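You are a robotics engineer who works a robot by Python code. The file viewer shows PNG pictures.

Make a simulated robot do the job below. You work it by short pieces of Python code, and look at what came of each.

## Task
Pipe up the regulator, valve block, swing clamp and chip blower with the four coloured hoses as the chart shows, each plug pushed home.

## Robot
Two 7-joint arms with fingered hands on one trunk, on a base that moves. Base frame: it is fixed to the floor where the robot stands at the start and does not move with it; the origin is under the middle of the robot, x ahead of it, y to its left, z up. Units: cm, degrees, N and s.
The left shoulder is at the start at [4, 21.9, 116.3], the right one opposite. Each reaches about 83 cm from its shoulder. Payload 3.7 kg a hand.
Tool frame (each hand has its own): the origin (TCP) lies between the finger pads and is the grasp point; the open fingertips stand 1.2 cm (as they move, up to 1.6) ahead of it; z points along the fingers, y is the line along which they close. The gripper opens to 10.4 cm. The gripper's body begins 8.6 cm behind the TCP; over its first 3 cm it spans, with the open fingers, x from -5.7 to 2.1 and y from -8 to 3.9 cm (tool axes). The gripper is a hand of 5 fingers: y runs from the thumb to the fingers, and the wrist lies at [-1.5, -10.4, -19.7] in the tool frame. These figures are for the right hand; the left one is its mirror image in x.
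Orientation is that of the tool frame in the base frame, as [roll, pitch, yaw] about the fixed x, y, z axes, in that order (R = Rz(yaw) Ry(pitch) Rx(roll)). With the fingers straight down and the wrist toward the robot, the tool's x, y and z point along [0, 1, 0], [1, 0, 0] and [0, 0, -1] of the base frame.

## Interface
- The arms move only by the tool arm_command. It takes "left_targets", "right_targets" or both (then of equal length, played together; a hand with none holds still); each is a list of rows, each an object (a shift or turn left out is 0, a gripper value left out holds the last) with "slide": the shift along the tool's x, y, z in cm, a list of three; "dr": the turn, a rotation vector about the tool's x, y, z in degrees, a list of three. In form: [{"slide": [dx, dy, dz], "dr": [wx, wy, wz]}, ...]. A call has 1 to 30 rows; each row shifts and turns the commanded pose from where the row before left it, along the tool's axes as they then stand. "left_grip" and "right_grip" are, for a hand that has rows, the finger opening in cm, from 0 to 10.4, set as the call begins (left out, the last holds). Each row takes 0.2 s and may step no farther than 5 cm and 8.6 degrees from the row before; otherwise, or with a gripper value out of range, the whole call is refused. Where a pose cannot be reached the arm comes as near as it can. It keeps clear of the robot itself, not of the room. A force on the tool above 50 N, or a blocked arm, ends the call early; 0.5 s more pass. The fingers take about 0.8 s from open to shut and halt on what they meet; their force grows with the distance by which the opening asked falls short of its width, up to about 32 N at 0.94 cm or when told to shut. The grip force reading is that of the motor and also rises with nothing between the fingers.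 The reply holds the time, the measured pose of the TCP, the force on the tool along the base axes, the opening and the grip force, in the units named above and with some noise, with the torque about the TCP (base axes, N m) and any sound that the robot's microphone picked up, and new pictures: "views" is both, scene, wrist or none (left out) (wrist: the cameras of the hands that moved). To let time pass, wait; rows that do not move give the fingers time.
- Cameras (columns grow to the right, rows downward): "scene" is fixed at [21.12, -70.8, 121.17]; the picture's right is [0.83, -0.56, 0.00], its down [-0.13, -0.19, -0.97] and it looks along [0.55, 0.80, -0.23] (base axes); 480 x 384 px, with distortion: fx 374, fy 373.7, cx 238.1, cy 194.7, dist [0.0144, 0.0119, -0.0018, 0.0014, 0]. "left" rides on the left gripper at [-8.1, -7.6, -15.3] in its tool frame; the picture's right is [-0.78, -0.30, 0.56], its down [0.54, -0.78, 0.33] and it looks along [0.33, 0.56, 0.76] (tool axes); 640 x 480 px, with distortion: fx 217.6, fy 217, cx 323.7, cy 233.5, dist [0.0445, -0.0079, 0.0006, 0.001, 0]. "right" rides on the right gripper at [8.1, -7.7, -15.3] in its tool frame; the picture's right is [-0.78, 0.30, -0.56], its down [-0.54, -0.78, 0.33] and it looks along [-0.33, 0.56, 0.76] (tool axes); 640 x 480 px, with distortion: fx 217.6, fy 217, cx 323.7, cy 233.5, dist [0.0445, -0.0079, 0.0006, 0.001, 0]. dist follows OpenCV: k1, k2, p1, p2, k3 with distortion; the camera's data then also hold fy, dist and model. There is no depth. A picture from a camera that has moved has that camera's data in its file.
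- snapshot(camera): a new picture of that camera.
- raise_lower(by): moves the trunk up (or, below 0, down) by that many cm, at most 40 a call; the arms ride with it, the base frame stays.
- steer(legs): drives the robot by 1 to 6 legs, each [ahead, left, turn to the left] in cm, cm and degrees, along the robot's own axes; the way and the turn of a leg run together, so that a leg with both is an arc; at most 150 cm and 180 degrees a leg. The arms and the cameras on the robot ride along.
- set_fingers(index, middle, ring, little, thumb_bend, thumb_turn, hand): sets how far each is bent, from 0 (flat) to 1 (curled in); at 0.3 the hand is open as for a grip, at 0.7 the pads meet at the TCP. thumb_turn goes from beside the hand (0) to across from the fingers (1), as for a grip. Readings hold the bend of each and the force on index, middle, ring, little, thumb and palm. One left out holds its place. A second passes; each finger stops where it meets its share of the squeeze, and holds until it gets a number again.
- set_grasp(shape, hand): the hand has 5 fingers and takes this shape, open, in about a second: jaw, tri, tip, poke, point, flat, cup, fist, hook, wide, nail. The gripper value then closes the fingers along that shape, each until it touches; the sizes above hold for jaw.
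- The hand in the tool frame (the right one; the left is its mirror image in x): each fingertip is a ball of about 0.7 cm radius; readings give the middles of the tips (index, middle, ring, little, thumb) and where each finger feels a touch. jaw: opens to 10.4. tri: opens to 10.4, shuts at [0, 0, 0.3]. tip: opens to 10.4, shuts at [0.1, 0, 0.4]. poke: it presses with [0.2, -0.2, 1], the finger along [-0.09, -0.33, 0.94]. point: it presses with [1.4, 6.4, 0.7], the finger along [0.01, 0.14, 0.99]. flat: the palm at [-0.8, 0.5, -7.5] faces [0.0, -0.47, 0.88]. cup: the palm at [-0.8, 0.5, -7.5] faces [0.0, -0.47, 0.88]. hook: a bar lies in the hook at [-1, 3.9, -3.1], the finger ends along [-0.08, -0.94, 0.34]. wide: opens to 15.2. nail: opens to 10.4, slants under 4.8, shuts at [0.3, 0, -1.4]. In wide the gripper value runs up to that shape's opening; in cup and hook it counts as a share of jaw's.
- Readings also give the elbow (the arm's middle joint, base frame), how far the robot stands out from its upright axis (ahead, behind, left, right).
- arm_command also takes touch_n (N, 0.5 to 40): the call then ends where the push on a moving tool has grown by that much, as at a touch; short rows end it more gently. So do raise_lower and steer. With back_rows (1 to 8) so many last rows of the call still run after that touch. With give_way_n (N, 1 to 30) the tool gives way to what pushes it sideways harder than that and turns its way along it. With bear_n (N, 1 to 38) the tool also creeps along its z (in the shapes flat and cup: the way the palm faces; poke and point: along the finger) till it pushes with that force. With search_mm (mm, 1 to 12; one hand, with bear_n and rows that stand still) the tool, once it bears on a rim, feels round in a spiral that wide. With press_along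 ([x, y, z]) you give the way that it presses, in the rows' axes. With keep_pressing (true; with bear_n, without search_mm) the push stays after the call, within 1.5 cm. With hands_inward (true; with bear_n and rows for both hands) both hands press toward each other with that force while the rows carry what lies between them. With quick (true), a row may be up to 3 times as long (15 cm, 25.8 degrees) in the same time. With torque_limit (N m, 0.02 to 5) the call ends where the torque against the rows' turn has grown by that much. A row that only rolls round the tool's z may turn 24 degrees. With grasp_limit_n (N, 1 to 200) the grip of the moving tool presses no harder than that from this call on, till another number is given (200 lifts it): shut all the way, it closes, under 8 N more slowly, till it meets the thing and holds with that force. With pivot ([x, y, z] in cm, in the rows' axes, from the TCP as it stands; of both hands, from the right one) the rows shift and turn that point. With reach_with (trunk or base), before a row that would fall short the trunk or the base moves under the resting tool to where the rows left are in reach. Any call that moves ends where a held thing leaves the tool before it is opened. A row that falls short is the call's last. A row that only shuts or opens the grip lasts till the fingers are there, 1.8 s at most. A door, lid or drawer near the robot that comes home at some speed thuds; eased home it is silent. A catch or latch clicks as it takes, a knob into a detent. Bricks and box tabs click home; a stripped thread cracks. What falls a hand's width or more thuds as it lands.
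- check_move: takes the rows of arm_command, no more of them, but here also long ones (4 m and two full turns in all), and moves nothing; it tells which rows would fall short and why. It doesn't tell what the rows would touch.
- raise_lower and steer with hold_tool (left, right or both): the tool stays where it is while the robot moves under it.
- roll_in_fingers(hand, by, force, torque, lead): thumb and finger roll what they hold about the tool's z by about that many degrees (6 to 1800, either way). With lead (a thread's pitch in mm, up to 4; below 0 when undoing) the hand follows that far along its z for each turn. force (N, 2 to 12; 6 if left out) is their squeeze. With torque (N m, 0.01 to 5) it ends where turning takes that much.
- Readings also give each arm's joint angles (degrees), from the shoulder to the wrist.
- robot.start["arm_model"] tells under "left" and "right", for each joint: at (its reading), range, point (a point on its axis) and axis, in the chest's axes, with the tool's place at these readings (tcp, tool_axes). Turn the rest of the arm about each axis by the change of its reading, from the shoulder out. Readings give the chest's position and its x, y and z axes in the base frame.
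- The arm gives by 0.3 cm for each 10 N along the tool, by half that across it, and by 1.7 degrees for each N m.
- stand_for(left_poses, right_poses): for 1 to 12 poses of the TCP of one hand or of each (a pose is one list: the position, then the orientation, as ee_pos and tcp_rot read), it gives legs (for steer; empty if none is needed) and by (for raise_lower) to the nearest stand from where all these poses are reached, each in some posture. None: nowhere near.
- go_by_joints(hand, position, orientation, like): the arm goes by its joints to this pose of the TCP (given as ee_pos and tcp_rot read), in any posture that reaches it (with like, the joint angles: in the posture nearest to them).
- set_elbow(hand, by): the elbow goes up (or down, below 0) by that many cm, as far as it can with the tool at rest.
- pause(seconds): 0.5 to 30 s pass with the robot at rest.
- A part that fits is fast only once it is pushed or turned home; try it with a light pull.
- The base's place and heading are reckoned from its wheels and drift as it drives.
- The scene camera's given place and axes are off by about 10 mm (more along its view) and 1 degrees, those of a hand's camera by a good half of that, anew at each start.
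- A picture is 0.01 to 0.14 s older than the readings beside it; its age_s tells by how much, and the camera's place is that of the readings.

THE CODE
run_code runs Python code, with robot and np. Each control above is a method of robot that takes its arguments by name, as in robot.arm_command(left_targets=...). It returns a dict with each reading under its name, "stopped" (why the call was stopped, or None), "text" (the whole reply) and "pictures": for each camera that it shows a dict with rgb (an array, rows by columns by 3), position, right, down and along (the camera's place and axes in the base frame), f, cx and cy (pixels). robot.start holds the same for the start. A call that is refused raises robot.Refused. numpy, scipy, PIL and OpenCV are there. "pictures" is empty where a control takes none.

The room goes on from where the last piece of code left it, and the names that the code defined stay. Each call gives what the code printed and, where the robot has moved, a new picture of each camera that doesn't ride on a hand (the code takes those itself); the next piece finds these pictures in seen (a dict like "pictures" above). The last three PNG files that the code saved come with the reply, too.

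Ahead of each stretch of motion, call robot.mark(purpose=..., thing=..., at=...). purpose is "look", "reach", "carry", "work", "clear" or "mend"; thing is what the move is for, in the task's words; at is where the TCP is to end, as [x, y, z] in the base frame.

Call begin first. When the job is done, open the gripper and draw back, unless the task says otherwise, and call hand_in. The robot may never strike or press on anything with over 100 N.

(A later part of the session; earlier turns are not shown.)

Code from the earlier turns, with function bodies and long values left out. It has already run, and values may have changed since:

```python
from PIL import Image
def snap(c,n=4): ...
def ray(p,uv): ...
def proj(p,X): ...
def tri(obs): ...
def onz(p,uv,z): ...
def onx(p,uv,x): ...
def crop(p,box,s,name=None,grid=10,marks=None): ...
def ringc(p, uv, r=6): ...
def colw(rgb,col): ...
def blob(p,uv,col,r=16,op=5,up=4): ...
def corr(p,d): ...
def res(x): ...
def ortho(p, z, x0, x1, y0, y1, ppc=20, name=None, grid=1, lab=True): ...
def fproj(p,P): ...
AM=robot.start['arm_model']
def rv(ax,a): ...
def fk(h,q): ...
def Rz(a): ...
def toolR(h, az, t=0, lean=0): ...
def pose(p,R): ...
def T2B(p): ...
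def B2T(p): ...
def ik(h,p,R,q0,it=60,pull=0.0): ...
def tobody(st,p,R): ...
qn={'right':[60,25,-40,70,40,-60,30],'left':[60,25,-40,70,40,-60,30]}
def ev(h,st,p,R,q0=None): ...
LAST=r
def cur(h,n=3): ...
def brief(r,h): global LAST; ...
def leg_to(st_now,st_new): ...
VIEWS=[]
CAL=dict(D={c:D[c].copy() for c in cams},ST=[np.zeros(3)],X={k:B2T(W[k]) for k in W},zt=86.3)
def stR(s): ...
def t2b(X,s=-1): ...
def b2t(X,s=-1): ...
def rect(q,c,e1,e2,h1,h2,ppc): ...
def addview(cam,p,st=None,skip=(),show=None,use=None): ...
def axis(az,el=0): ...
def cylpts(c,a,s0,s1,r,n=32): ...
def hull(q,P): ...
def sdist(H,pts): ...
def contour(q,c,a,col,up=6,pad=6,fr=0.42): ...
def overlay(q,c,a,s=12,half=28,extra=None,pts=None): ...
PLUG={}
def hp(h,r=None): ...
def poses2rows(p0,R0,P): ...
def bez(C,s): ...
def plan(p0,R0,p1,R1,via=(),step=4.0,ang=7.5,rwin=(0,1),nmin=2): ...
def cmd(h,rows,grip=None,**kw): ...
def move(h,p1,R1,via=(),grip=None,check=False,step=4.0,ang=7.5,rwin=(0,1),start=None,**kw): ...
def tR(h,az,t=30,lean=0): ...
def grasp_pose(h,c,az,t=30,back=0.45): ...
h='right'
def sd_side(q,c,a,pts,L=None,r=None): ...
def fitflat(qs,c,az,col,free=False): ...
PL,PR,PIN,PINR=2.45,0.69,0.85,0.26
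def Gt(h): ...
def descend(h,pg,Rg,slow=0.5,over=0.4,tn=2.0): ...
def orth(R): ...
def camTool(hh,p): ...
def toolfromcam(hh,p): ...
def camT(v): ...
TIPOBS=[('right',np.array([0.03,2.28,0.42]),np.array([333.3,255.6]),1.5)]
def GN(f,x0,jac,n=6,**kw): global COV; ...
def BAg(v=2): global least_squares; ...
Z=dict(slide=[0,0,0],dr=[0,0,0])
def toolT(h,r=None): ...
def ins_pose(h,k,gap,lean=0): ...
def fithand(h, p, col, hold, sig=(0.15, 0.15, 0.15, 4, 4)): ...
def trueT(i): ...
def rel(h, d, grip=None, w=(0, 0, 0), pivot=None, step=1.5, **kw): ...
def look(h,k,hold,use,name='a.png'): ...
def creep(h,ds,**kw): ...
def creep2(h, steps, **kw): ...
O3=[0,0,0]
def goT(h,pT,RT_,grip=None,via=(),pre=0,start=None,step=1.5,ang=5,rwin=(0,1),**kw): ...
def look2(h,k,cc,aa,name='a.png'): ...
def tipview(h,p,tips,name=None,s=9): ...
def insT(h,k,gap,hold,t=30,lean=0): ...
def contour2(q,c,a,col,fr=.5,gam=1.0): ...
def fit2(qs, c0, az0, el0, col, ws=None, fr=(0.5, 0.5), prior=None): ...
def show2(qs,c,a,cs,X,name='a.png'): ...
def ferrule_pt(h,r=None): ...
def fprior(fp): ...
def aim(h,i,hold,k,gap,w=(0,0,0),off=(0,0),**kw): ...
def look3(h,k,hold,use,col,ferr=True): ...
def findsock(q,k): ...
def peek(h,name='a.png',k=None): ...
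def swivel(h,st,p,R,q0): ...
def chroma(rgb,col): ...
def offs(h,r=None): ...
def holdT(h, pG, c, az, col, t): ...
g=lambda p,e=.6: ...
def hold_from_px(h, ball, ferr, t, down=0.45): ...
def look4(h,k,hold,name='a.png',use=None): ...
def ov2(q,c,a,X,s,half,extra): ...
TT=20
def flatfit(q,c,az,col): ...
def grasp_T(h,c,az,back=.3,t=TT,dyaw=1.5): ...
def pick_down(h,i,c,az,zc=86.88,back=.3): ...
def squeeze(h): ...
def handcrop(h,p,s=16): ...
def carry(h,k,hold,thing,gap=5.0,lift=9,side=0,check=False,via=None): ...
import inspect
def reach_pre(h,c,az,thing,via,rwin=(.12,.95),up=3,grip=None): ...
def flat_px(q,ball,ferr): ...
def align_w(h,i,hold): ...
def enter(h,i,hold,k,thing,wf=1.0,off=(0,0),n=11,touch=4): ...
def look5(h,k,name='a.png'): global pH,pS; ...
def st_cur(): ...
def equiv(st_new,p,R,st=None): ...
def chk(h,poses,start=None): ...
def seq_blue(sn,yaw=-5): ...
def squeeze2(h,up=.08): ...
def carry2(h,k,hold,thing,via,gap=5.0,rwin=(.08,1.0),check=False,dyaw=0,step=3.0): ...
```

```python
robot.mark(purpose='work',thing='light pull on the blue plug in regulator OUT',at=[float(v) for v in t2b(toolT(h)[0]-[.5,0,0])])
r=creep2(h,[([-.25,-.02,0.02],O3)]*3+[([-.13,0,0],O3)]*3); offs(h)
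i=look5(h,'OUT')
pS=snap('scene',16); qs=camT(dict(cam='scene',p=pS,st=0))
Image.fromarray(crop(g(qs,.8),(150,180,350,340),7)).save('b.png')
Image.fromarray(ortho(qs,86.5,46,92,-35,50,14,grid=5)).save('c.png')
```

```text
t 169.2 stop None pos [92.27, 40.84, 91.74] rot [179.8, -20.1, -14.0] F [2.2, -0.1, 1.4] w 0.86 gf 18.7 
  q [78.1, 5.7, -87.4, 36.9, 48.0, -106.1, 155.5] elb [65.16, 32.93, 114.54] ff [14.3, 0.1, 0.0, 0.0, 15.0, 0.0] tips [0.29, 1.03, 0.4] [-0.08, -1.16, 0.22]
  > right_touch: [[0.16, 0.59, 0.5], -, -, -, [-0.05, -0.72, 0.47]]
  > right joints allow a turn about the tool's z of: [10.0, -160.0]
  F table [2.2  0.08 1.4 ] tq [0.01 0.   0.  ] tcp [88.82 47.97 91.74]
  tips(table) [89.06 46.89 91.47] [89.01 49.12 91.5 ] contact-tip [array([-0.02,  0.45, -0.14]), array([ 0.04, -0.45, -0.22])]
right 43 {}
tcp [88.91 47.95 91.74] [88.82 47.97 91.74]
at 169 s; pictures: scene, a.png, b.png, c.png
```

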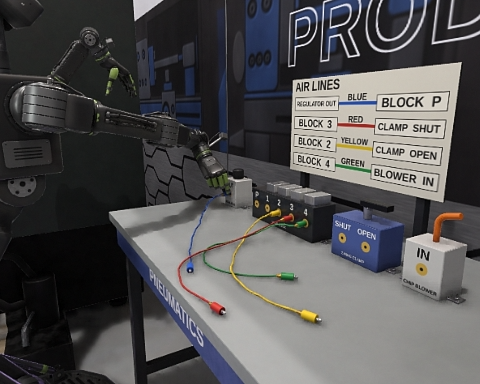

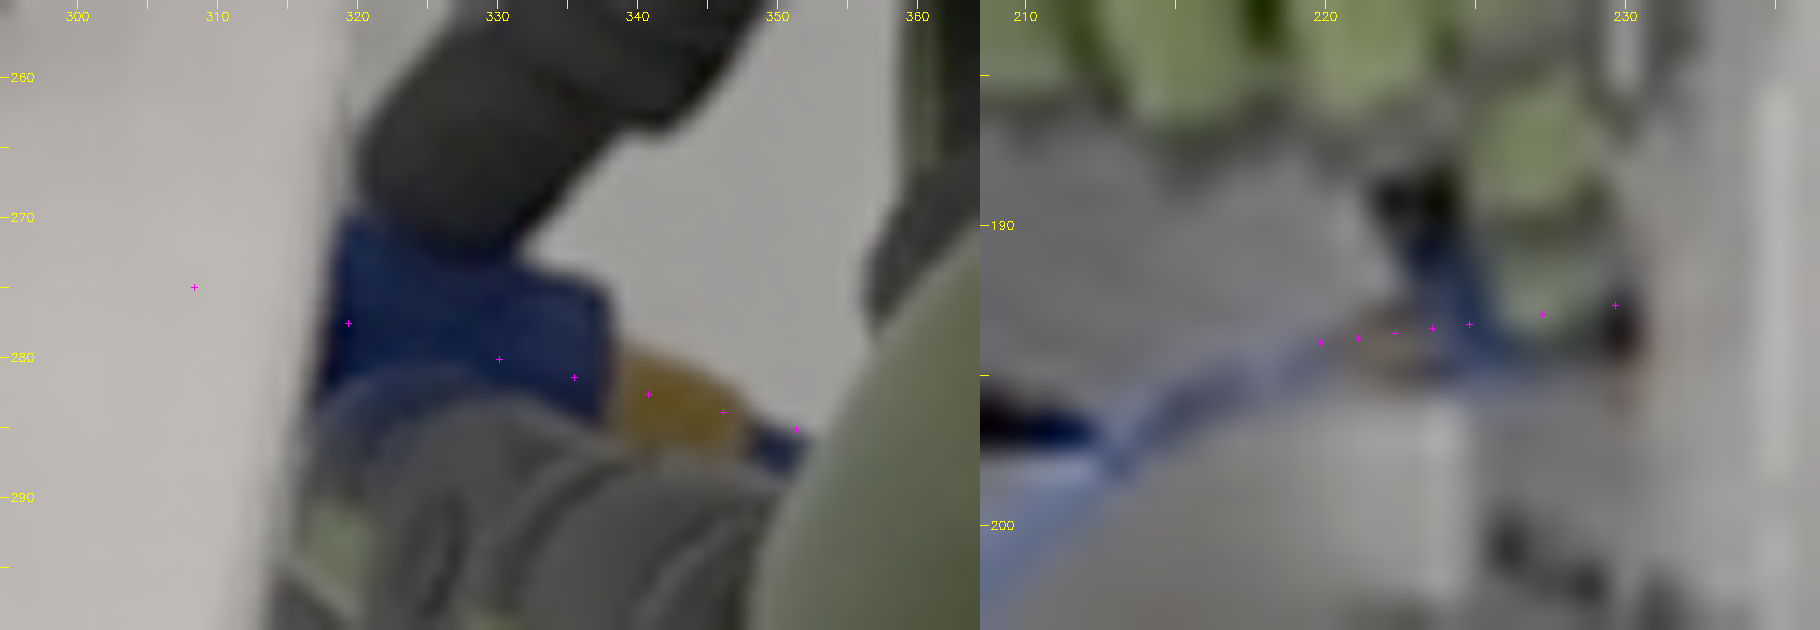

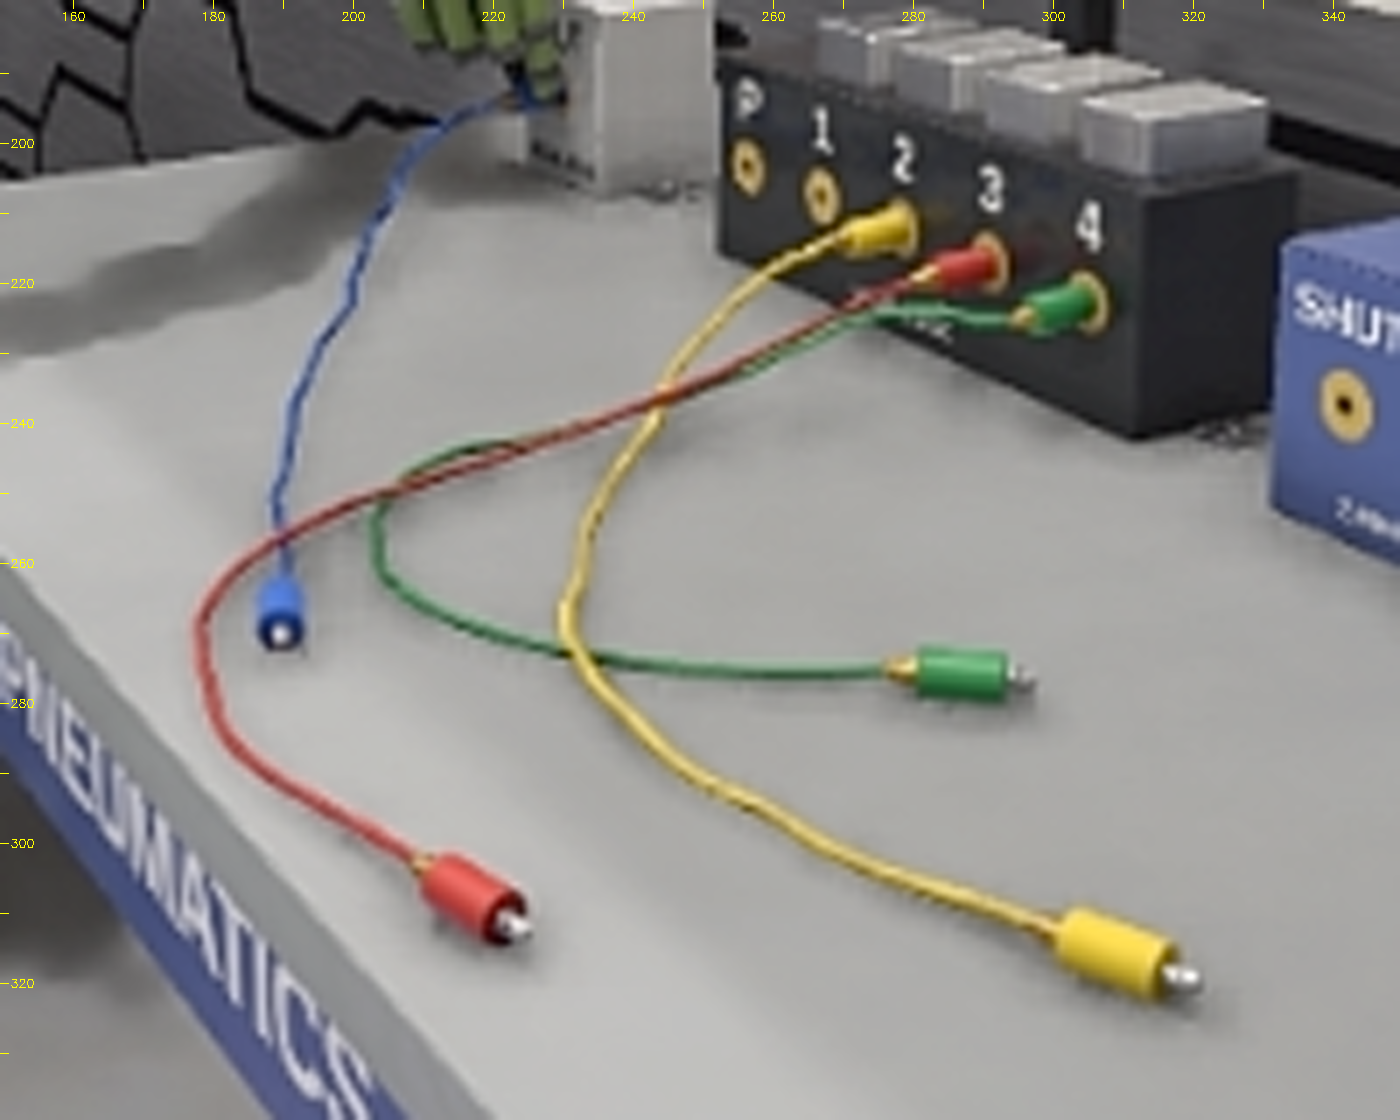

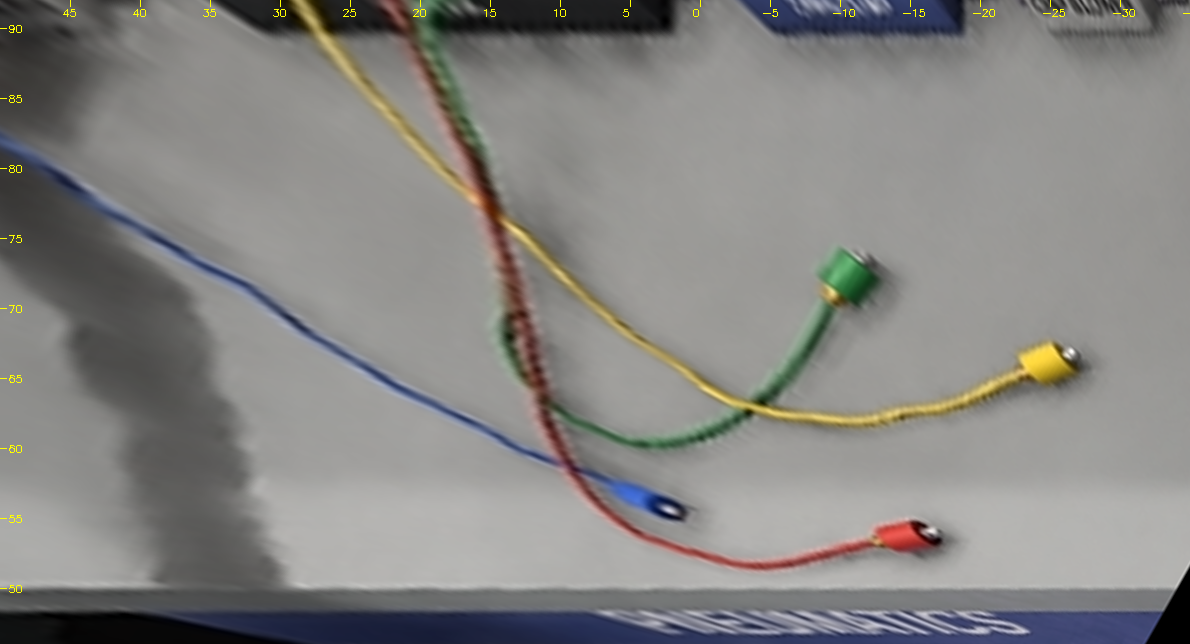

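```python
r=creep2(h,[([-.12,0,0],O3)]*2); offs(h)
pH=snap(h,4); q=camT(dict(cam='right',p=pH,st=len(CAL['ST'])-1)); C=b2t(np.array([21.12,-70.8,121.17])); print(C)
mk=[fproj(q,np.array([C[0],C[1],z]))[0] for z in (0,30,60,90,121)]; print(mk)
Image.fromarray(crop(g(q,.6),(0,0,640,480),2,grid=0,marks=mk)).save('a.png')
print([(j,v['cam']) for j,v in enumerate(VIEWS[:8])])
for j,v in enumerate(VIEWS[:4]):
    if v['cam']=='right':
        q=camT(v); Image.fromarray(crop(g(q,.6),(0,0,640,480),2,grid=0)).save('b.png'); break
```

```text
t 170.0 stop None pos [91.96, 40.72, 91.68] rot [179.7, -19.8, -14.0] F [0.6, -0.8, 0.4] w 0.8 gf 11.5 
  q [77.9, 6.0, -87.2, 38.0, 48.0, -106.6, 156.1] elb [65.11, 32.5, 114.82] ff [12.4, 0.0, 0.1, 0.1, 11.6, 0.1] tips [0.59, 0.95, 0.39] [0.14, -1.09, 0.25]
  > right_touch: [[0.48, 0.63, 0.63], -, -, -, [0.18, -0.68, 0.56]]
  > right joints allow a turn about the tool's z of: [10.0, -160.0]
  F table [ 0.66 -0.75  0.4 ] tq [-0.01 -0.02 -0.04] tcp [88.52 47.83 91.68]
  tips(table) [89.05 46.78 91.52] [88.91 48.87 91.49] contact-tip [array([ 0.03,  0.32, -0.26]), array([ 0.07, -0.43, -0.28])]
[ 27.09 -69.14 121.17]
[array([392.39, 192.  ]), array([416.7, 161.1]), array([452.27, 116.07]), array([509.13,  44.27]), array([611.31, -85.62])]
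[(0, 'scene'), (1, 'left'), (2, 'right'), (3, 'left'), (4, 'right'), (5, 'right'), (6, 'right'), (7, 'right')]
at 170 s; pictures: scene, a.png, b.png
```

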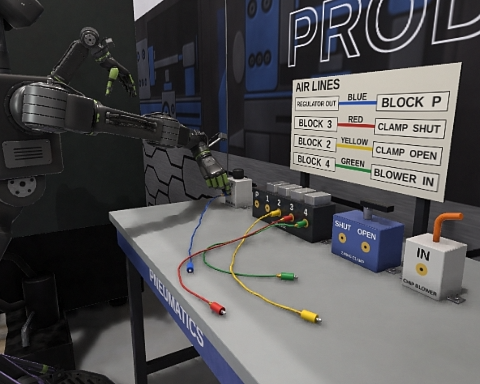

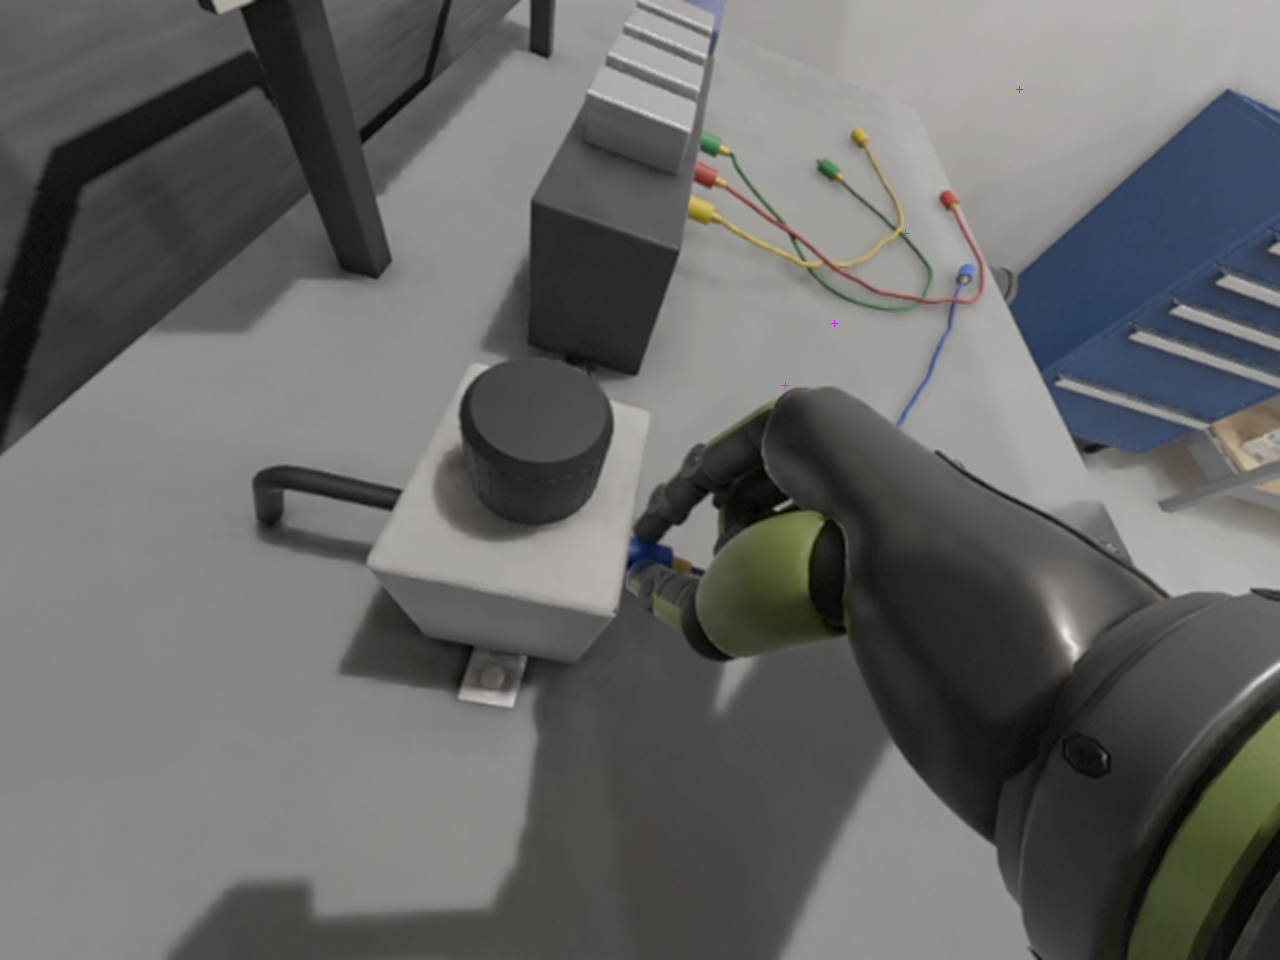

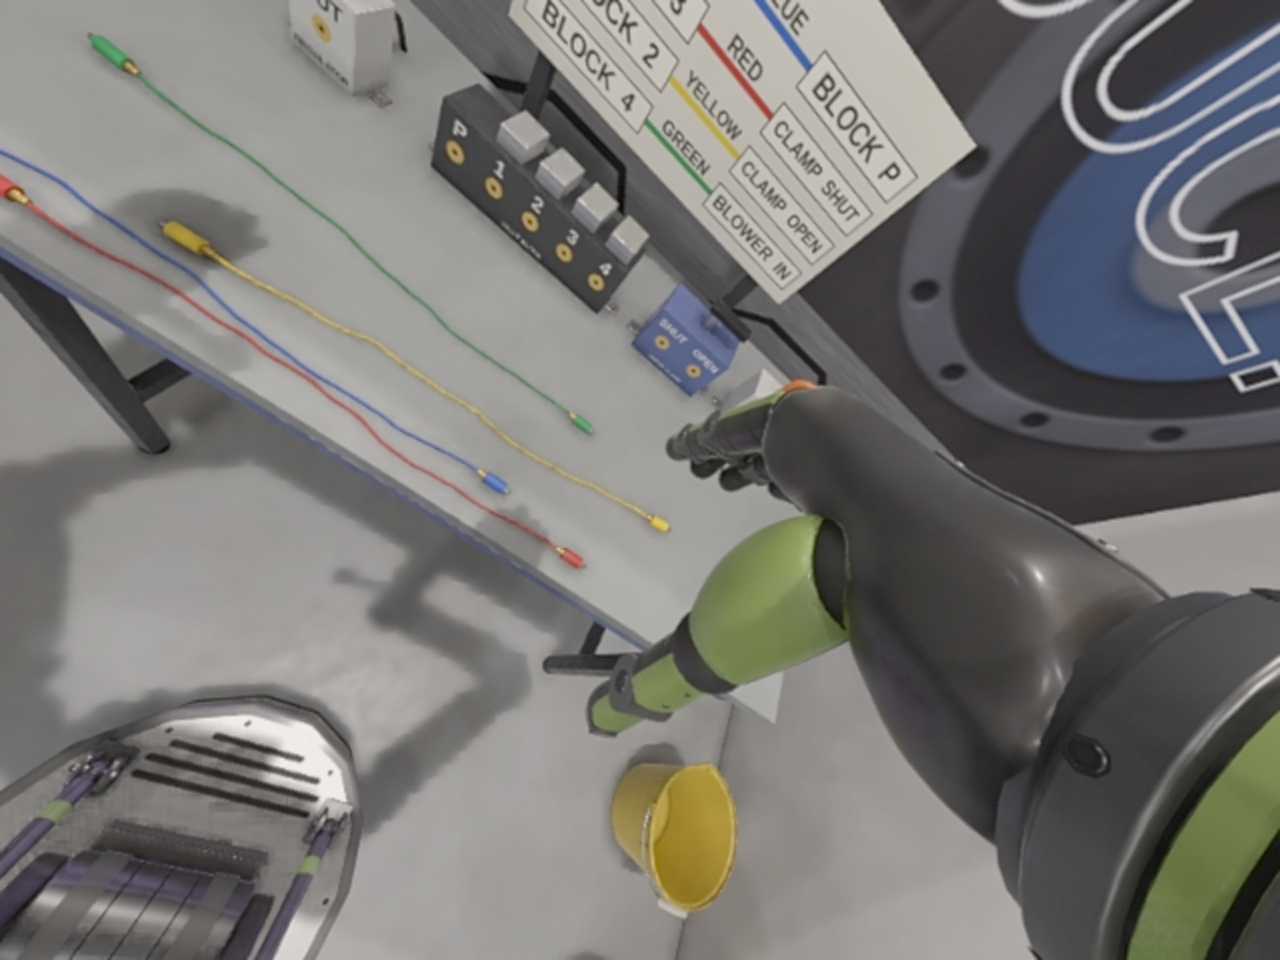

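```python
r=creep2(h,[([-.12,0,0],O3)]*3); offs(h)
i=look5(h,'OUT')
q=camT(VIEWS[2]); print([onz(q,uv,0) for uv in [(320,405),(308,405),(325,430),(366,354),(340,470),(275,332)]]); print(onz(q,(345,416),28),onz(q,(323,410),28))
q=camT(dict(cam='right',p=pH,st=len(CAL['ST'])-1)); print([onz(q,uv,0) for uv in [(543,225),(582,253)]])
```

```text
t 171.1 stop None pos [91.61, 40.77, 91.76] rot [179.7, -20.1, -14.0] F [3.6, 1.7, 3.9] w 0.9 gf 4.7 
  q [77.8, 7.2, -87.0, 40.7, 48.0, -107.6, 157.2] elb [65.26, 32.24, 114.13] ff [3.3, 0.0, 0.0, 0.0, 3.9, 0.1] tips [0.18, 0.85, 0.49] [0.25, -1.15, 0.33]
  > right_touch: [[-0.04, 0.47, 0.68], -, -, -, [0.34, -0.62, 0.66]]
  > right joints allow a turn about the tool's z of: [20.0, -160.0]
  F table [3.45 1.99 3.9 ] tq [-0.    0.03  0.03] tcp [88.17 47.85 91.76]
  tips(table) [88.36 46.95 91.37] [88.7  48.93 91.53] contact-tip [array([-0.08,  0.4 , -0.26]), array([ 0.11, -0.56, -0.28])]
right 44 {}
tcp [88.31 47.91 91.77] [88.17 47.85 91.76]
[array([ 35.28, -94.21,   0.  ]), array([ 32.76, -86.31,   0.  ]), array([  26.16, -102.45,    0.  ]), array([  74.3 , -119.74,    0.  ]), array([  13.69, -119.46,    0.  ]), array([ 56.62, -48.3 ,   0.  ])]
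[ 35.7  -90.42  28.  ] [ 33.86 -76.96  28.  ]
[array([-110.03,  -81.5 ,    0.  ]), array([-136.89,  -61.82,    0.  ])]
at 171 s; pictures: scene, a.png
```

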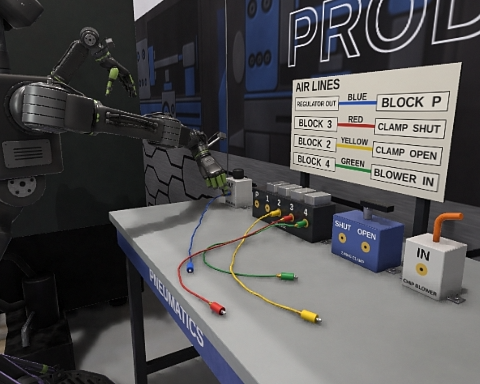

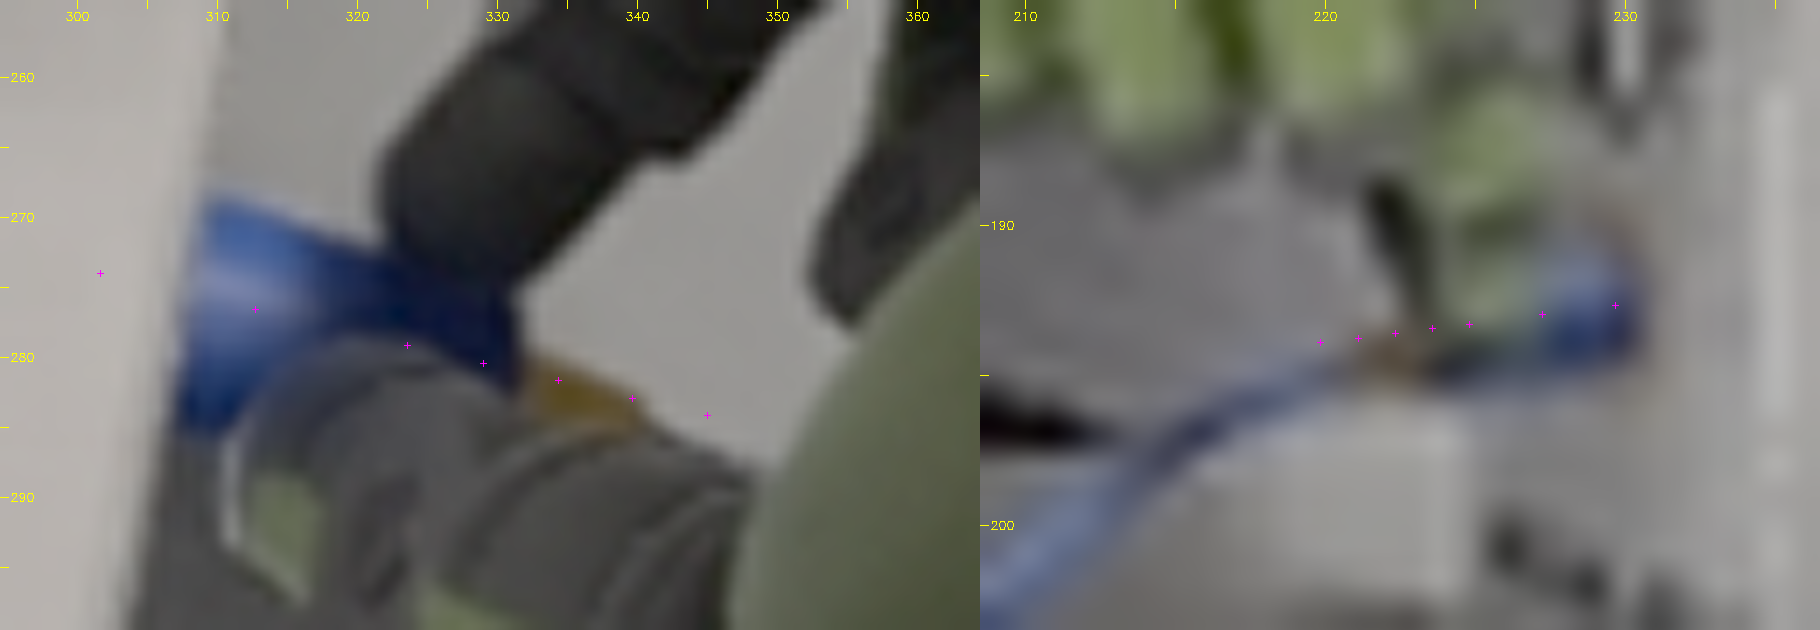

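```python
pS=snap('scene',16); qs=camT(dict(cam='scene',p=pS,st=0)); z0=CAL['zt']+PR
ims=[]
for k,(c,az,col) in dict(gR=((72.3,-10.7),-30,'g'),yR=((66.2,-25),-72,'y'),rR=((53.7,-15),-82,'r'),bR=((56,3),-108,'b')).items():
    c,az,cs=fitflat([qs],np.r_[c,z0],az,col); PLUG[k]=(c,az); print(k,c,az); ims.append(ov2(g(qs,.8),c,axis(az),c,14,16,[]))
Image.fromarray(np.hstack(ims)).save('a.png')
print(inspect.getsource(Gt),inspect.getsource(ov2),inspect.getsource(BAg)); print(CAL.keys())
```

```text
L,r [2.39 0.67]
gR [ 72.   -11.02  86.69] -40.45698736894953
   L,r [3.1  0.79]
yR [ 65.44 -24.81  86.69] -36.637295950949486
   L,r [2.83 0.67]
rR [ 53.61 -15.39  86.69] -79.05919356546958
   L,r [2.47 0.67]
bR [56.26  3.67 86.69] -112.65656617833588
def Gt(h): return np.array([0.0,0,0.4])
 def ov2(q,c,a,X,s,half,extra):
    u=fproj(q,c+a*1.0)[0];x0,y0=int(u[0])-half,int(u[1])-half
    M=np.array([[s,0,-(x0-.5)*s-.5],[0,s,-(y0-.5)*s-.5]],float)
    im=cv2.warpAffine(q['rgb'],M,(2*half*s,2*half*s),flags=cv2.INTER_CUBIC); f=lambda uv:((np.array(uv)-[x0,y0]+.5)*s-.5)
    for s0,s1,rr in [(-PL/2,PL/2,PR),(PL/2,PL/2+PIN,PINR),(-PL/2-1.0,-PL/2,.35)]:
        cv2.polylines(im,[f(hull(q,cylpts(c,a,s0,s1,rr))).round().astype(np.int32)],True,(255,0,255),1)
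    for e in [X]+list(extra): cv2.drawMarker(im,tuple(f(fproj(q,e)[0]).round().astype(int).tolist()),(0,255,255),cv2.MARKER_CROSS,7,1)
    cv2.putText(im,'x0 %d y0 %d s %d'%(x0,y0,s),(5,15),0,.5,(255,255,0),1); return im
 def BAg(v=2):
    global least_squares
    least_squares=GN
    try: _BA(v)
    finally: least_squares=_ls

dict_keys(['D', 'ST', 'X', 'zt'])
at 171 s; pictures: a.png
```

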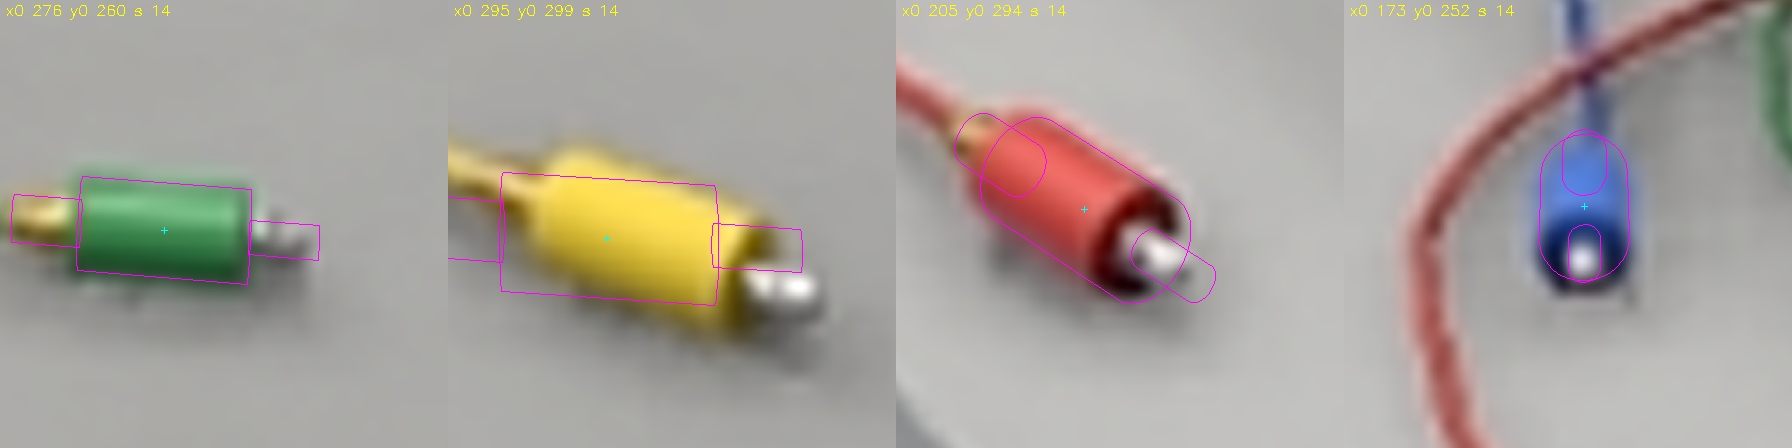

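```python
PLUG['yR']=flat_px(qs,(319.6,319.2),(298.9,312.1))
HL=dict(c=np.array([-.15,-.1,.68]),a=np.array([-.94,0,.342]))
def seq_left(k,s):
    c,az=PLUG[k]; pP,RP=grasp_T('left',c,az); pI,RI=insT('left',s,-1,HL,t=TT); Rm=Rz(-az/2)@RP
    return [(pP+[0,0,10],RP),(pP,RP),(pP+[2,0,6],RP),((pP+pI)/2+[-3,0,7],Rm),(pI+[-5.5,0,0],Rz(5)@RI),(pI,Rz(5)@RI),(pI+[.7,0,0],Rz(11)@RI)]
import time,re
def test(sn,P):
    t=chk('left',[equiv(sn,*x) for x in P]).split('\n')[0]
    if t.startswith('every'): return 'ok'
    m=re.search(r'short: row ([\d, ]+) \(row \d+: (.{0,18})',t); return (m.group(1).replace(' ','')+':'+m.group(2)[:12]) if m else t[:40]
t0=time.time()
for sn in [(20,-28,-20),(21,-22,-20),(21,-16,-20),(21,-10,-20),(21,-4,-20),(21,-22,-10),(21,-16,-10),(21,-16,-30),(23,-10,-30)]:
    print(sn,[test(sn,seq_left(k,s)) for k,s in [('gR','IN'),('yR','OPEN'),('rR','SHUT')]],round(time.time()-t0))
```

```text
px: L 3.78 [ 65.83 -24.96  86.69] -65.43964343472183
(20, -28, -20) ['7:the arm is s', 'ok', '1,2,3,4:joint 4 at i'] 2
(21, -22, -20) ['6,7:joint 4 at i', 'ok', '1,2,3,4:joint 4 at i'] 4
(21, -16, -20) ['5,6,7:the arm woul', 'ok', '1,2,3,4:joint 4 at i'] 6
(21, -10, -20) ['5,6,7:the arm woul', '6,7:the arm is s', '1,2:joint 4 at i'] 9
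(21, -4, -20) ['5,6,7:the arm woul', '6,7:the arm is s', '7:the arm is s'] 14
(21, -22, -10) ['5,6,7:the arm woul', 'ok', '1,2,3,4:joint 4 at i'] 17
(21, -16, -10) ['5,6,7:the arm woul', '6,7:joint 4 at i', '1,2,3:joint 4 at i'] 20
(21, -16, -30) ['6,7:the arm is s', 'ok', '1,2,3,4:joint 4 at i'] 23
(23, -10, -30) ['6,7:the arm is s', '5:joint 6, 7 a', '1,2,3,4,5:joint 4 at i'] 26
at 171 s; pictures: scene
```

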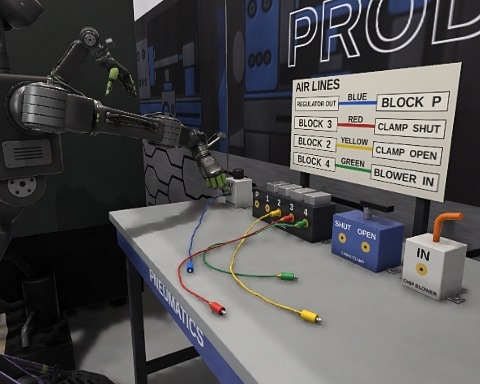

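```python
for sn in [(22,-28,-20),(22,-27,-22),(21.5,-29,-20)]:
    print(sn,[test(sn,seq_left(k,s)) for k,s in [('gR','IN'),('yR','OPEN')]])
for sn in [(22.5,-5,-20),(22,-6,-22),(22,-4,-24),(21.5,-7,-20)]:
    print(sn,test(sn,seq_left('rR','SHUT')))
for sn in [(21,16,-20),(21,19,-20),(21,22,-20),(22,26,-20)]:
    print(sn,test(sn,seq_left('bR','P')))
print(AM['right']['range'],qn)
```

```text
(22, -28, -20) ['ok', 'ok']
(22, -27, -22) ['ok', 'ok']
(21.5, -29, -20) ['ok', 'ok']
(22.5, -5, -20) ok
(22, -6, -22) ok
(22, -4, -24) ok
(21.5, -7, -20) ok
(21, 16, -20) ok
(21, 19, -20) ok
(21, 22, -20) ok
(22, 26, -20) ok
[[-66.0, 170.0], [-23.0, 147.0], [-147.0, 147.0], [2.0, 144.0], [-164.0, 164.0], [-115.0, 115.0], [-172.0, 172.0]] {'right': [60, 25, -40, 70, 40, -60, 30], 'left': [60, 25, -40, 70, 40, -60, 30]}
at 171 s; pictures: scene
```

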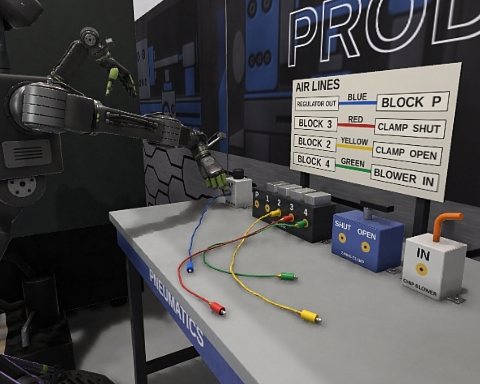

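```python
def armpts(h,q,st):
    p,R,pts,ax=fk(h,q); sx=1 if h=='right' else -1
    P=np.array([pts[3],pts[5],p,p+R@[sx*8.1,-7.7,-15.3],p+R@[-sx*3,6,-6],p+R@[0,-6,-6]])
    return (Rz(st[2])@P.T).T+[st[0],st[1],121.3]
stc=st_cur(); qnow=np.array(LAST['right_joint angles']); print(armpts('right',qnow,stc).round())
SA=(22,-28,-20); SB=(22,-6,-21); SC=(21,19,-20)
for qt in [(-25,12,0,115,48,-10,157),(-25,12,0,115,0,-20,120),(-25,10,-15,115,20,-30,140),(-30,10,-10,125,10,-20,90)]:
    print(qt); print(' now',armpts('right',qt,stc).round().tolist()); print(' A',armpts('right',qt,SA).round().tolist())
```

```text
[[ 63.  37. 115.]
 [ 81.  59. 110.]
 [ 88.  48.  92.]
 [ 91.  55. 110.]
 [ 82.  42.  97.]
 [ 87.  54.  98.]]
(-25, 12, 0, 115, 48, -10, 157)
 now [[25.0, 18.0, 92.0], [51.0, 30.0, 90.0], [72.0, 40.0, 90.0], [60.0, 25.0, 88.0], [67.0, 43.0, 83.0], [65.0, 35.0, 92.0]]
 A [[5.0, -52.0, 92.0], [33.0, -60.0, 90.0], [55.0, -66.0, 90.0], [37.0, -70.0, 88.0], [54.0, -61.0, 83.0], [47.0, -65.0, 92.0]]
(-25, 12, 0, 115, 0, -20, 120)
 now [[25.0, 18.0, 92.0], [51.0, 30.0, 90.0], [70.0, 41.0, 85.0], [60.0, 31.0, 97.0], [70.0, 33.0, 80.0], [63.0, 39.0, 88.0]]
 A [[5.0, -52.0, 92.0], [33.0, -60.0, 90.0], [55.0, -64.0, 85.0], [40.0, -65.0, 97.0], [50.0, -70.0, 80.0], [48.0, -61.0, 88.0]]
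(-25, 10, -15, 115, 20, -30, 140)
 now [[24.0, 20.0, 92.0], [47.0, 38.0, 89.0], [61.0, 53.0, 82.0], [58.0, 36.0, 90.0], [58.0, 49.0, 74.0], [57.0, 48.0, 87.0]]
 A [[6.0, -51.0, 92.0], [35.0, -52.0, 89.0], [56.0, -49.0, 82.0], [42.0, -60.0, 90.0], [50.0, -50.0, 74.0], [49.0, -50.0, 87.0]]
(-30, 10, -10, 125, 10, -20, 90)
 now [[22.0, 19.0, 93.0], [46.0, 35.0, 93.0], [62.0, 50.0, 89.0], [53.0, 39.0, 101.0], [65.0, 43.0, 85.0], [54.0, 47.0, 91.0]]
 A [[3.0, -50.0, 93.0], [32.0, -53.0, 93.0], [54.0, -51.0, 89.0], [40.0, -54.0, 101.0], [51.0, -59.0, 85.0], [46.0, -50.0, 91.0]]
at 171 s; pictures: none, as the robot has not moved
```

```python
for qt in [(-35,12,0,135,20,-10,140),(-33,10,-5,138,25,-15,140),(-30,10,-8,138,30,-20,145)]:
    print(qt); print(' now',armpts('right',qt,stc).round().tolist()); print(' A',armpts('right',qt,SA).round().tolist()); print(' B',armpts('right',qt,SB).round().tolist())
qt=np.array((-33,10,-5,138,25,-15,140),float)
pr,Rr=toolT('right'); pr=pr+[-12,0,11]; pb,Rb=tobody(np.r_[stc,5.1],pr,Rz(15)@Rr); qs_,e,_=ik('right',pb,Rb,qnow); print(qs_,e)
for s in np.linspace(0,1,9): 
    A=armpts('right',qs_+(qt-qs_)*s,stc); print(round(s,2),A[2].round(),'minz',A[:,2].min().round(),'elb',A[0].round(),'wr',A[1].round())
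```

```text
(-35, 12, 0, 135, 20, -10, 140)
 now [[20.0, 17.0, 95.0], [46.0, 30.0, 98.0], [65.0, 42.0, 101.0], [54.0, 26.0, 103.0], [64.0, 40.0, 92.0], [57.0, 38.0, 102.0]]
 A [[1.0, -51.0, 95.0], [29.0, -57.0, 98.0], [51.0, -60.0, 101.0], [33.0, -66.0, 103.0], [49.0, -61.0, 92.0], [43.0, -58.0, 102.0]]
 B [[0.0, -28.0, 95.0], [29.0, -35.0, 98.0], [50.0, -38.0, 101.0], [32.0, -44.0, 103.0], [49.0, -40.0, 92.0], [42.0, -36.0, 102.0]]
(-33, 10, -5, 138, 25, -15, 140)
 now [[20.0, 18.0, 94.0], [45.0, 33.0, 99.0], [63.0, 46.0, 103.0], [55.0, 29.0, 103.0], [62.0, 45.0, 94.0], [56.0, 41.0, 104.0]]
 A [[2.0, -50.0, 94.0], [30.0, -54.0, 99.0], [52.0, -56.0, 103.0], [35.0, -63.0, 103.0], [51.0, -56.0, 94.0], [44.0, -55.0, 104.0]]
 B [[1.0, -27.0, 94.0], [30.0, -33.0, 99.0], [52.0, -35.0, 103.0], [34.0, -42.0, 103.0], [51.0, -35.0, 94.0], [43.0, -33.0, 104.0]]
(-30, 10, -8, 138, 30, -20, 145)
 now [[22.0, 19.0, 93.0], [46.0, 34.0, 100.0], [63.0, 48.0, 103.0], [56.0, 31.0, 102.0], [61.0, 48.0, 94.0], [56.0, 43.0, 104.0]]
 A [[3.0, -50.0, 93.0], [32.0, -54.0, 100.0], [54.0, -54.0, 103.0], [37.0, -63.0, 102.0], [52.0, -52.0, 94.0], [45.0, -54.0, 104.0]]
 B [[3.0, -28.0, 93.0], [31.0, -32.0, 100.0], [53.0, -32.0, 103.0], [36.0, -41.0, 102.0], [52.0, -31.0, 94.0], [45.0, -32.0, 104.0]]
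[  97.88   22.84 -101.95   93.15   74.46 -115.    172.  ] 1.7796962161747856
0.0 [ 76.  48. 102.] minz 102.0 elb [ 64.  29. 125.] wr [ 67.  58. 121.]
0.12 [69. 58. 94.] minz 94.0 elb [ 64.  30. 117.] wr [ 62.  59. 116.]
0.25 [60. 66. 92.] minz 91.0 elb [ 62.  30. 109.] wr [ 59.  58. 113.]
0.38 [54. 72. 94.] minz 90.0 elb [ 58.  29. 102.] wr [ 56.  57. 110.]
0.5 [52. 74. 98.] minz 92.0 elb [52. 27. 96.] wr [ 55.  54. 108.]
0.62 [ 55.  72. 102.] minz 92.0 elb [45. 25. 92.] wr [ 53.  50. 106.]
0.75 [ 59.  66. 104.] minz 90.0 elb [37. 23. 90.] wr [ 52.  45. 103.]
0.88 [ 63.  56. 103.] minz 91.0 elb [28. 20. 91.] wr [ 49.  39. 101.]
1.0 [ 63.  46. 103.] minz 94.0 elb [20. 18. 94.] wr [45. 33. 99.]
at 171 s; pictures: none, as the robot has not moved
```

```python
print(TIPOBS)
stc=st_cur(); Rs=stR(-1)[0]
pk=np.r_[stc[:2],0]+Rz(stc[2])@[38,-22,102.5]; Rk=toolR('right',stc[2]+8,88)
p=toolT('right')[0]; p0,R0=hp('right')
PR_=plan(p0,R0,t2b(pk),Rs@Rk,[t2b(p+[-4,0,9]),t2b(pk+[8,0,2])],2.5,6,(.1,1))
c,az=PLUG['gR']; pP,RP=grasp_T('left',c,az); pe,Re=equiv(SA,pP+[0,0,9],RP); pl,Rl=hp('left')
PL_=plan(pl,Rl,t2b(pe),Rs@Re,[],2.5,6); print(len(PR_),len(PL_),pk,pe)
print(robot.check_move(right_targets=poses2rows(p0,R0,PR_))['text']); print(robot.check_move(left_targets=poses2rows(pl,Rl,PL_))['text'])
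leg=leg_to(stc,SA); print(leg)
```

```text
[('right', array([0.03, 2.28, 0.42]), array([333.3, 255.6]), 1.5)]
16 16 [ 65.14  40.01 102.5 ] [48.84 92.83 96.2 ]
every row is in reach
right fingertips at the last pose, as now bent (base frame): [[68.6, 34.1, 102.5], [63.0, 33.0, 101.8], [62.1, 32.9, 100.1], [61.5, 32.9, 99.0], [67.7, 35.9, 102.7]]
every row is in reach
left fingertips at the last pose, as now bent (base frame): [[57.4, 94.4, 96.3], [55.8, 94.7, 95.6], [54.1, 95.0, 95.4], [52.0, 95.0, 96.7], [55.4, 82.9, 96.2]]
[0.08210503241430131, -77.2327309932055, -40.01498087782947]
at 171 s; pictures: scene
```

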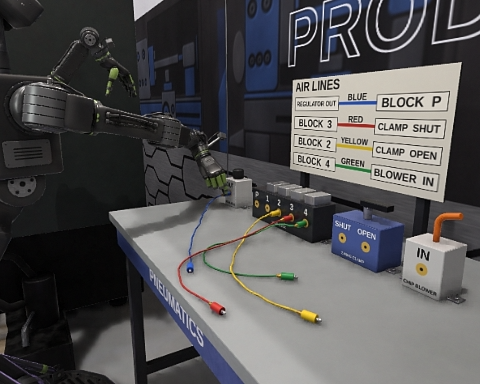

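```python
robot.mark(purpose='clear',thing='blue hose plug in regulator OUT',at=[float(v) for v in t2b(pk)])
r=creep2('right',[([0,0,.1],O3)],grip=3.0)
r=robot.set_grasp(shape='tip',hand='left'); brief(r,'left')
p0,R0=hp('right'); pl,Rl=hp('left'); p=toolT('right')[0]
PR_=plan(p0,R0,t2b(pk),Rs@Rk,[t2b(p+[-4,0,9]),t2b(pk+[8,0,2])],2.5,6,(.1,1)); PL_=plan(pl,Rl,t2b(pe),Rs@Re,[],2.5,6)
rr,rl=poses2rows(p0,R0,PR_),poses2rows(pl,Rl,PL_); n=max(len(rr),len(rl)); rr+=[Z]*(n-len(rr)); rl+=[Z]*(n-len(rl))
r=robot.arm_command(right_targets=rr,left_targets=rl,left_grip=3.0); brief(r,'right'); brief(r,'left')
print(armpts('right',r['right_joint angles'],SA).round(),r['stands out'])
```

```text
t 173.2 stop None pos [91.48, 40.69, 91.66] rot [179.6, -20.1, -13.9] F [0.0, 0.6, 0.0] w 3.13 gf 0.1 
  q [77.7, 7.3, -86.9, 41.2, 48.0, -107.9, 157.5] elb [65.37, 32.03, 114.39] ff [0.1, 0.0, 0.1, 0.1, 0.1, 0.1] tips [0.0, 2.27, 0.4] [0.0, -2.24, 0.21]
  > right joints allow a turn about the tool's z of: [20.0, -160.0]
  F table [-0.05  0.6   0.  ] tq [-0.03 -0.02 -0.01] tcp [88.05 47.76 91.66]
t 174.1 stop None pos [70.77, 83.66, 126.39] rot [-179.9, 0.1, 105.3] F [-0.6, -0.3, -0.7] w 9.77 gf 0.1 
  q [94.8, 38.2, -45.3, 88.4, 62.8, -110.3, 35.3] elb [43.18, 92.73, 124.77] ff [0.0, 0.0, 0.0, 0.1, 0.0, 0.0] tips [0.01, 5.77, 0.23] [0.01, -5.92, 0.19]
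t 180.1 stop None pos [67.93, 34.66, 102.61] rot [-170.4, -87.8, 13.5] F [0.0, -0.4, 0.2] w 3.13 gf 0.1 
  q [-15.3, 25.4, -36.9, 140.7, -72.1, -78.1, 155.5] elb [32.31, 12.05, 92.51] ff [0.0, 0.0, 0.1, 0.0, 0.0, 0.0] tips [0.0, 2.27, 0.4] [0.01, -2.28, 0.23]
  > left joints allow a turn about the tool's z of: [90.0, -40.0]
  > right joints allow a turn about the tool's z of: [10.0, -200.0]
t 180.1 stop None pos [55.82, 88.78, 96.37] rot [179.6, 19.9, 173.0] F [-0.2, -0.7, 0.1] w 2.94 gf 0.0 
  q [55.3, 72.1, -67.9, 136.5, 34.4, -100.3, 133.2] elb [24.87, 99.51, 115.26] ff [0.0, 0.0, 0.0, 0.0, 0.0, 0.0] tips [0.03, 2.2, 0.35] [-0.02, -2.28, 0.29]
  > left joints allow a turn about the tool's z of: [90.0, -40.0]
  > right joints allow a turn about the tool's z of: [10.0, -200.0]
[[  8. -60.  93.]
 [ 33. -47. 102.]
 [ 50. -62. 103.]
 [ 37. -51. 112.]
 [ 43. -66. 100.]
 [ 45. -55. 103.]] [42.7, 31.0, 58.4, 41.8]
at 180 s; pictures: scene
```

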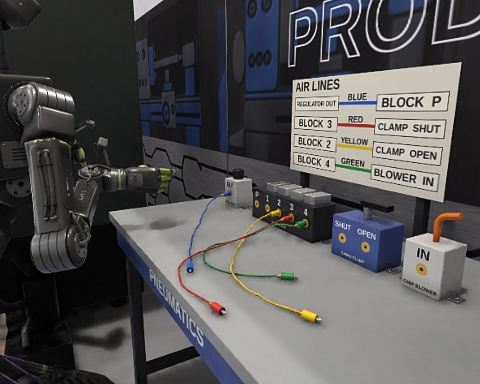

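```python
stc=st_cur(); mid=(21.0,10,0); legs=[leg_to(stc,mid),leg_to(np.array(mid,float),SA)]; print(legs)
robot.mark(purpose='reach',thing='green hose, right plug',at=[float(v) for v in t2b(pP)])
h='left'
r=robot.steer(legs=legs); brief(r,h); print(r['robot x, y, heading'])
CAL['ST'].append(CAL['ST'][-1].copy())
pH=snap(h,6); i,im=addview(h,pH,use=['1','P','SHUT','OPEN','IN'])
Image.fromarray(im).save('a.png'); Image.fromarray(g(pH)['rgb']).resize((1280,960)).save('b.png')
```

```text
[[-7.480435434921704, -37.12989351160662, -20.014980877829473], [7.622076563186691, -37.43883248791376, -20.0]]
t 184.7 stop None pos [71.68, -14.85, 96.34] rot [-179.8, 20.0, 134.7] F [0.0, 0.3, -0.4] w 2.94 gf 0.1 
  q [55.2, 72.2, -67.7, 136.5, 34.7, -100.1, 133.2] elb [54.23, 12.29, 115.09] ff [0.1, 0.0, 0.1, 0.1, 0.0, 0.0] tips [0.03, 2.2, 0.35] [-0.02, -2.28, 0.29]
[21.37, -29.56, -23.1]
left 45 {'1': 1.38, 'P': 1.42, 'SHUT': 1.23, 'OPEN': 1.21}
at 185 s; pictures: scene, a.png, b.png
```

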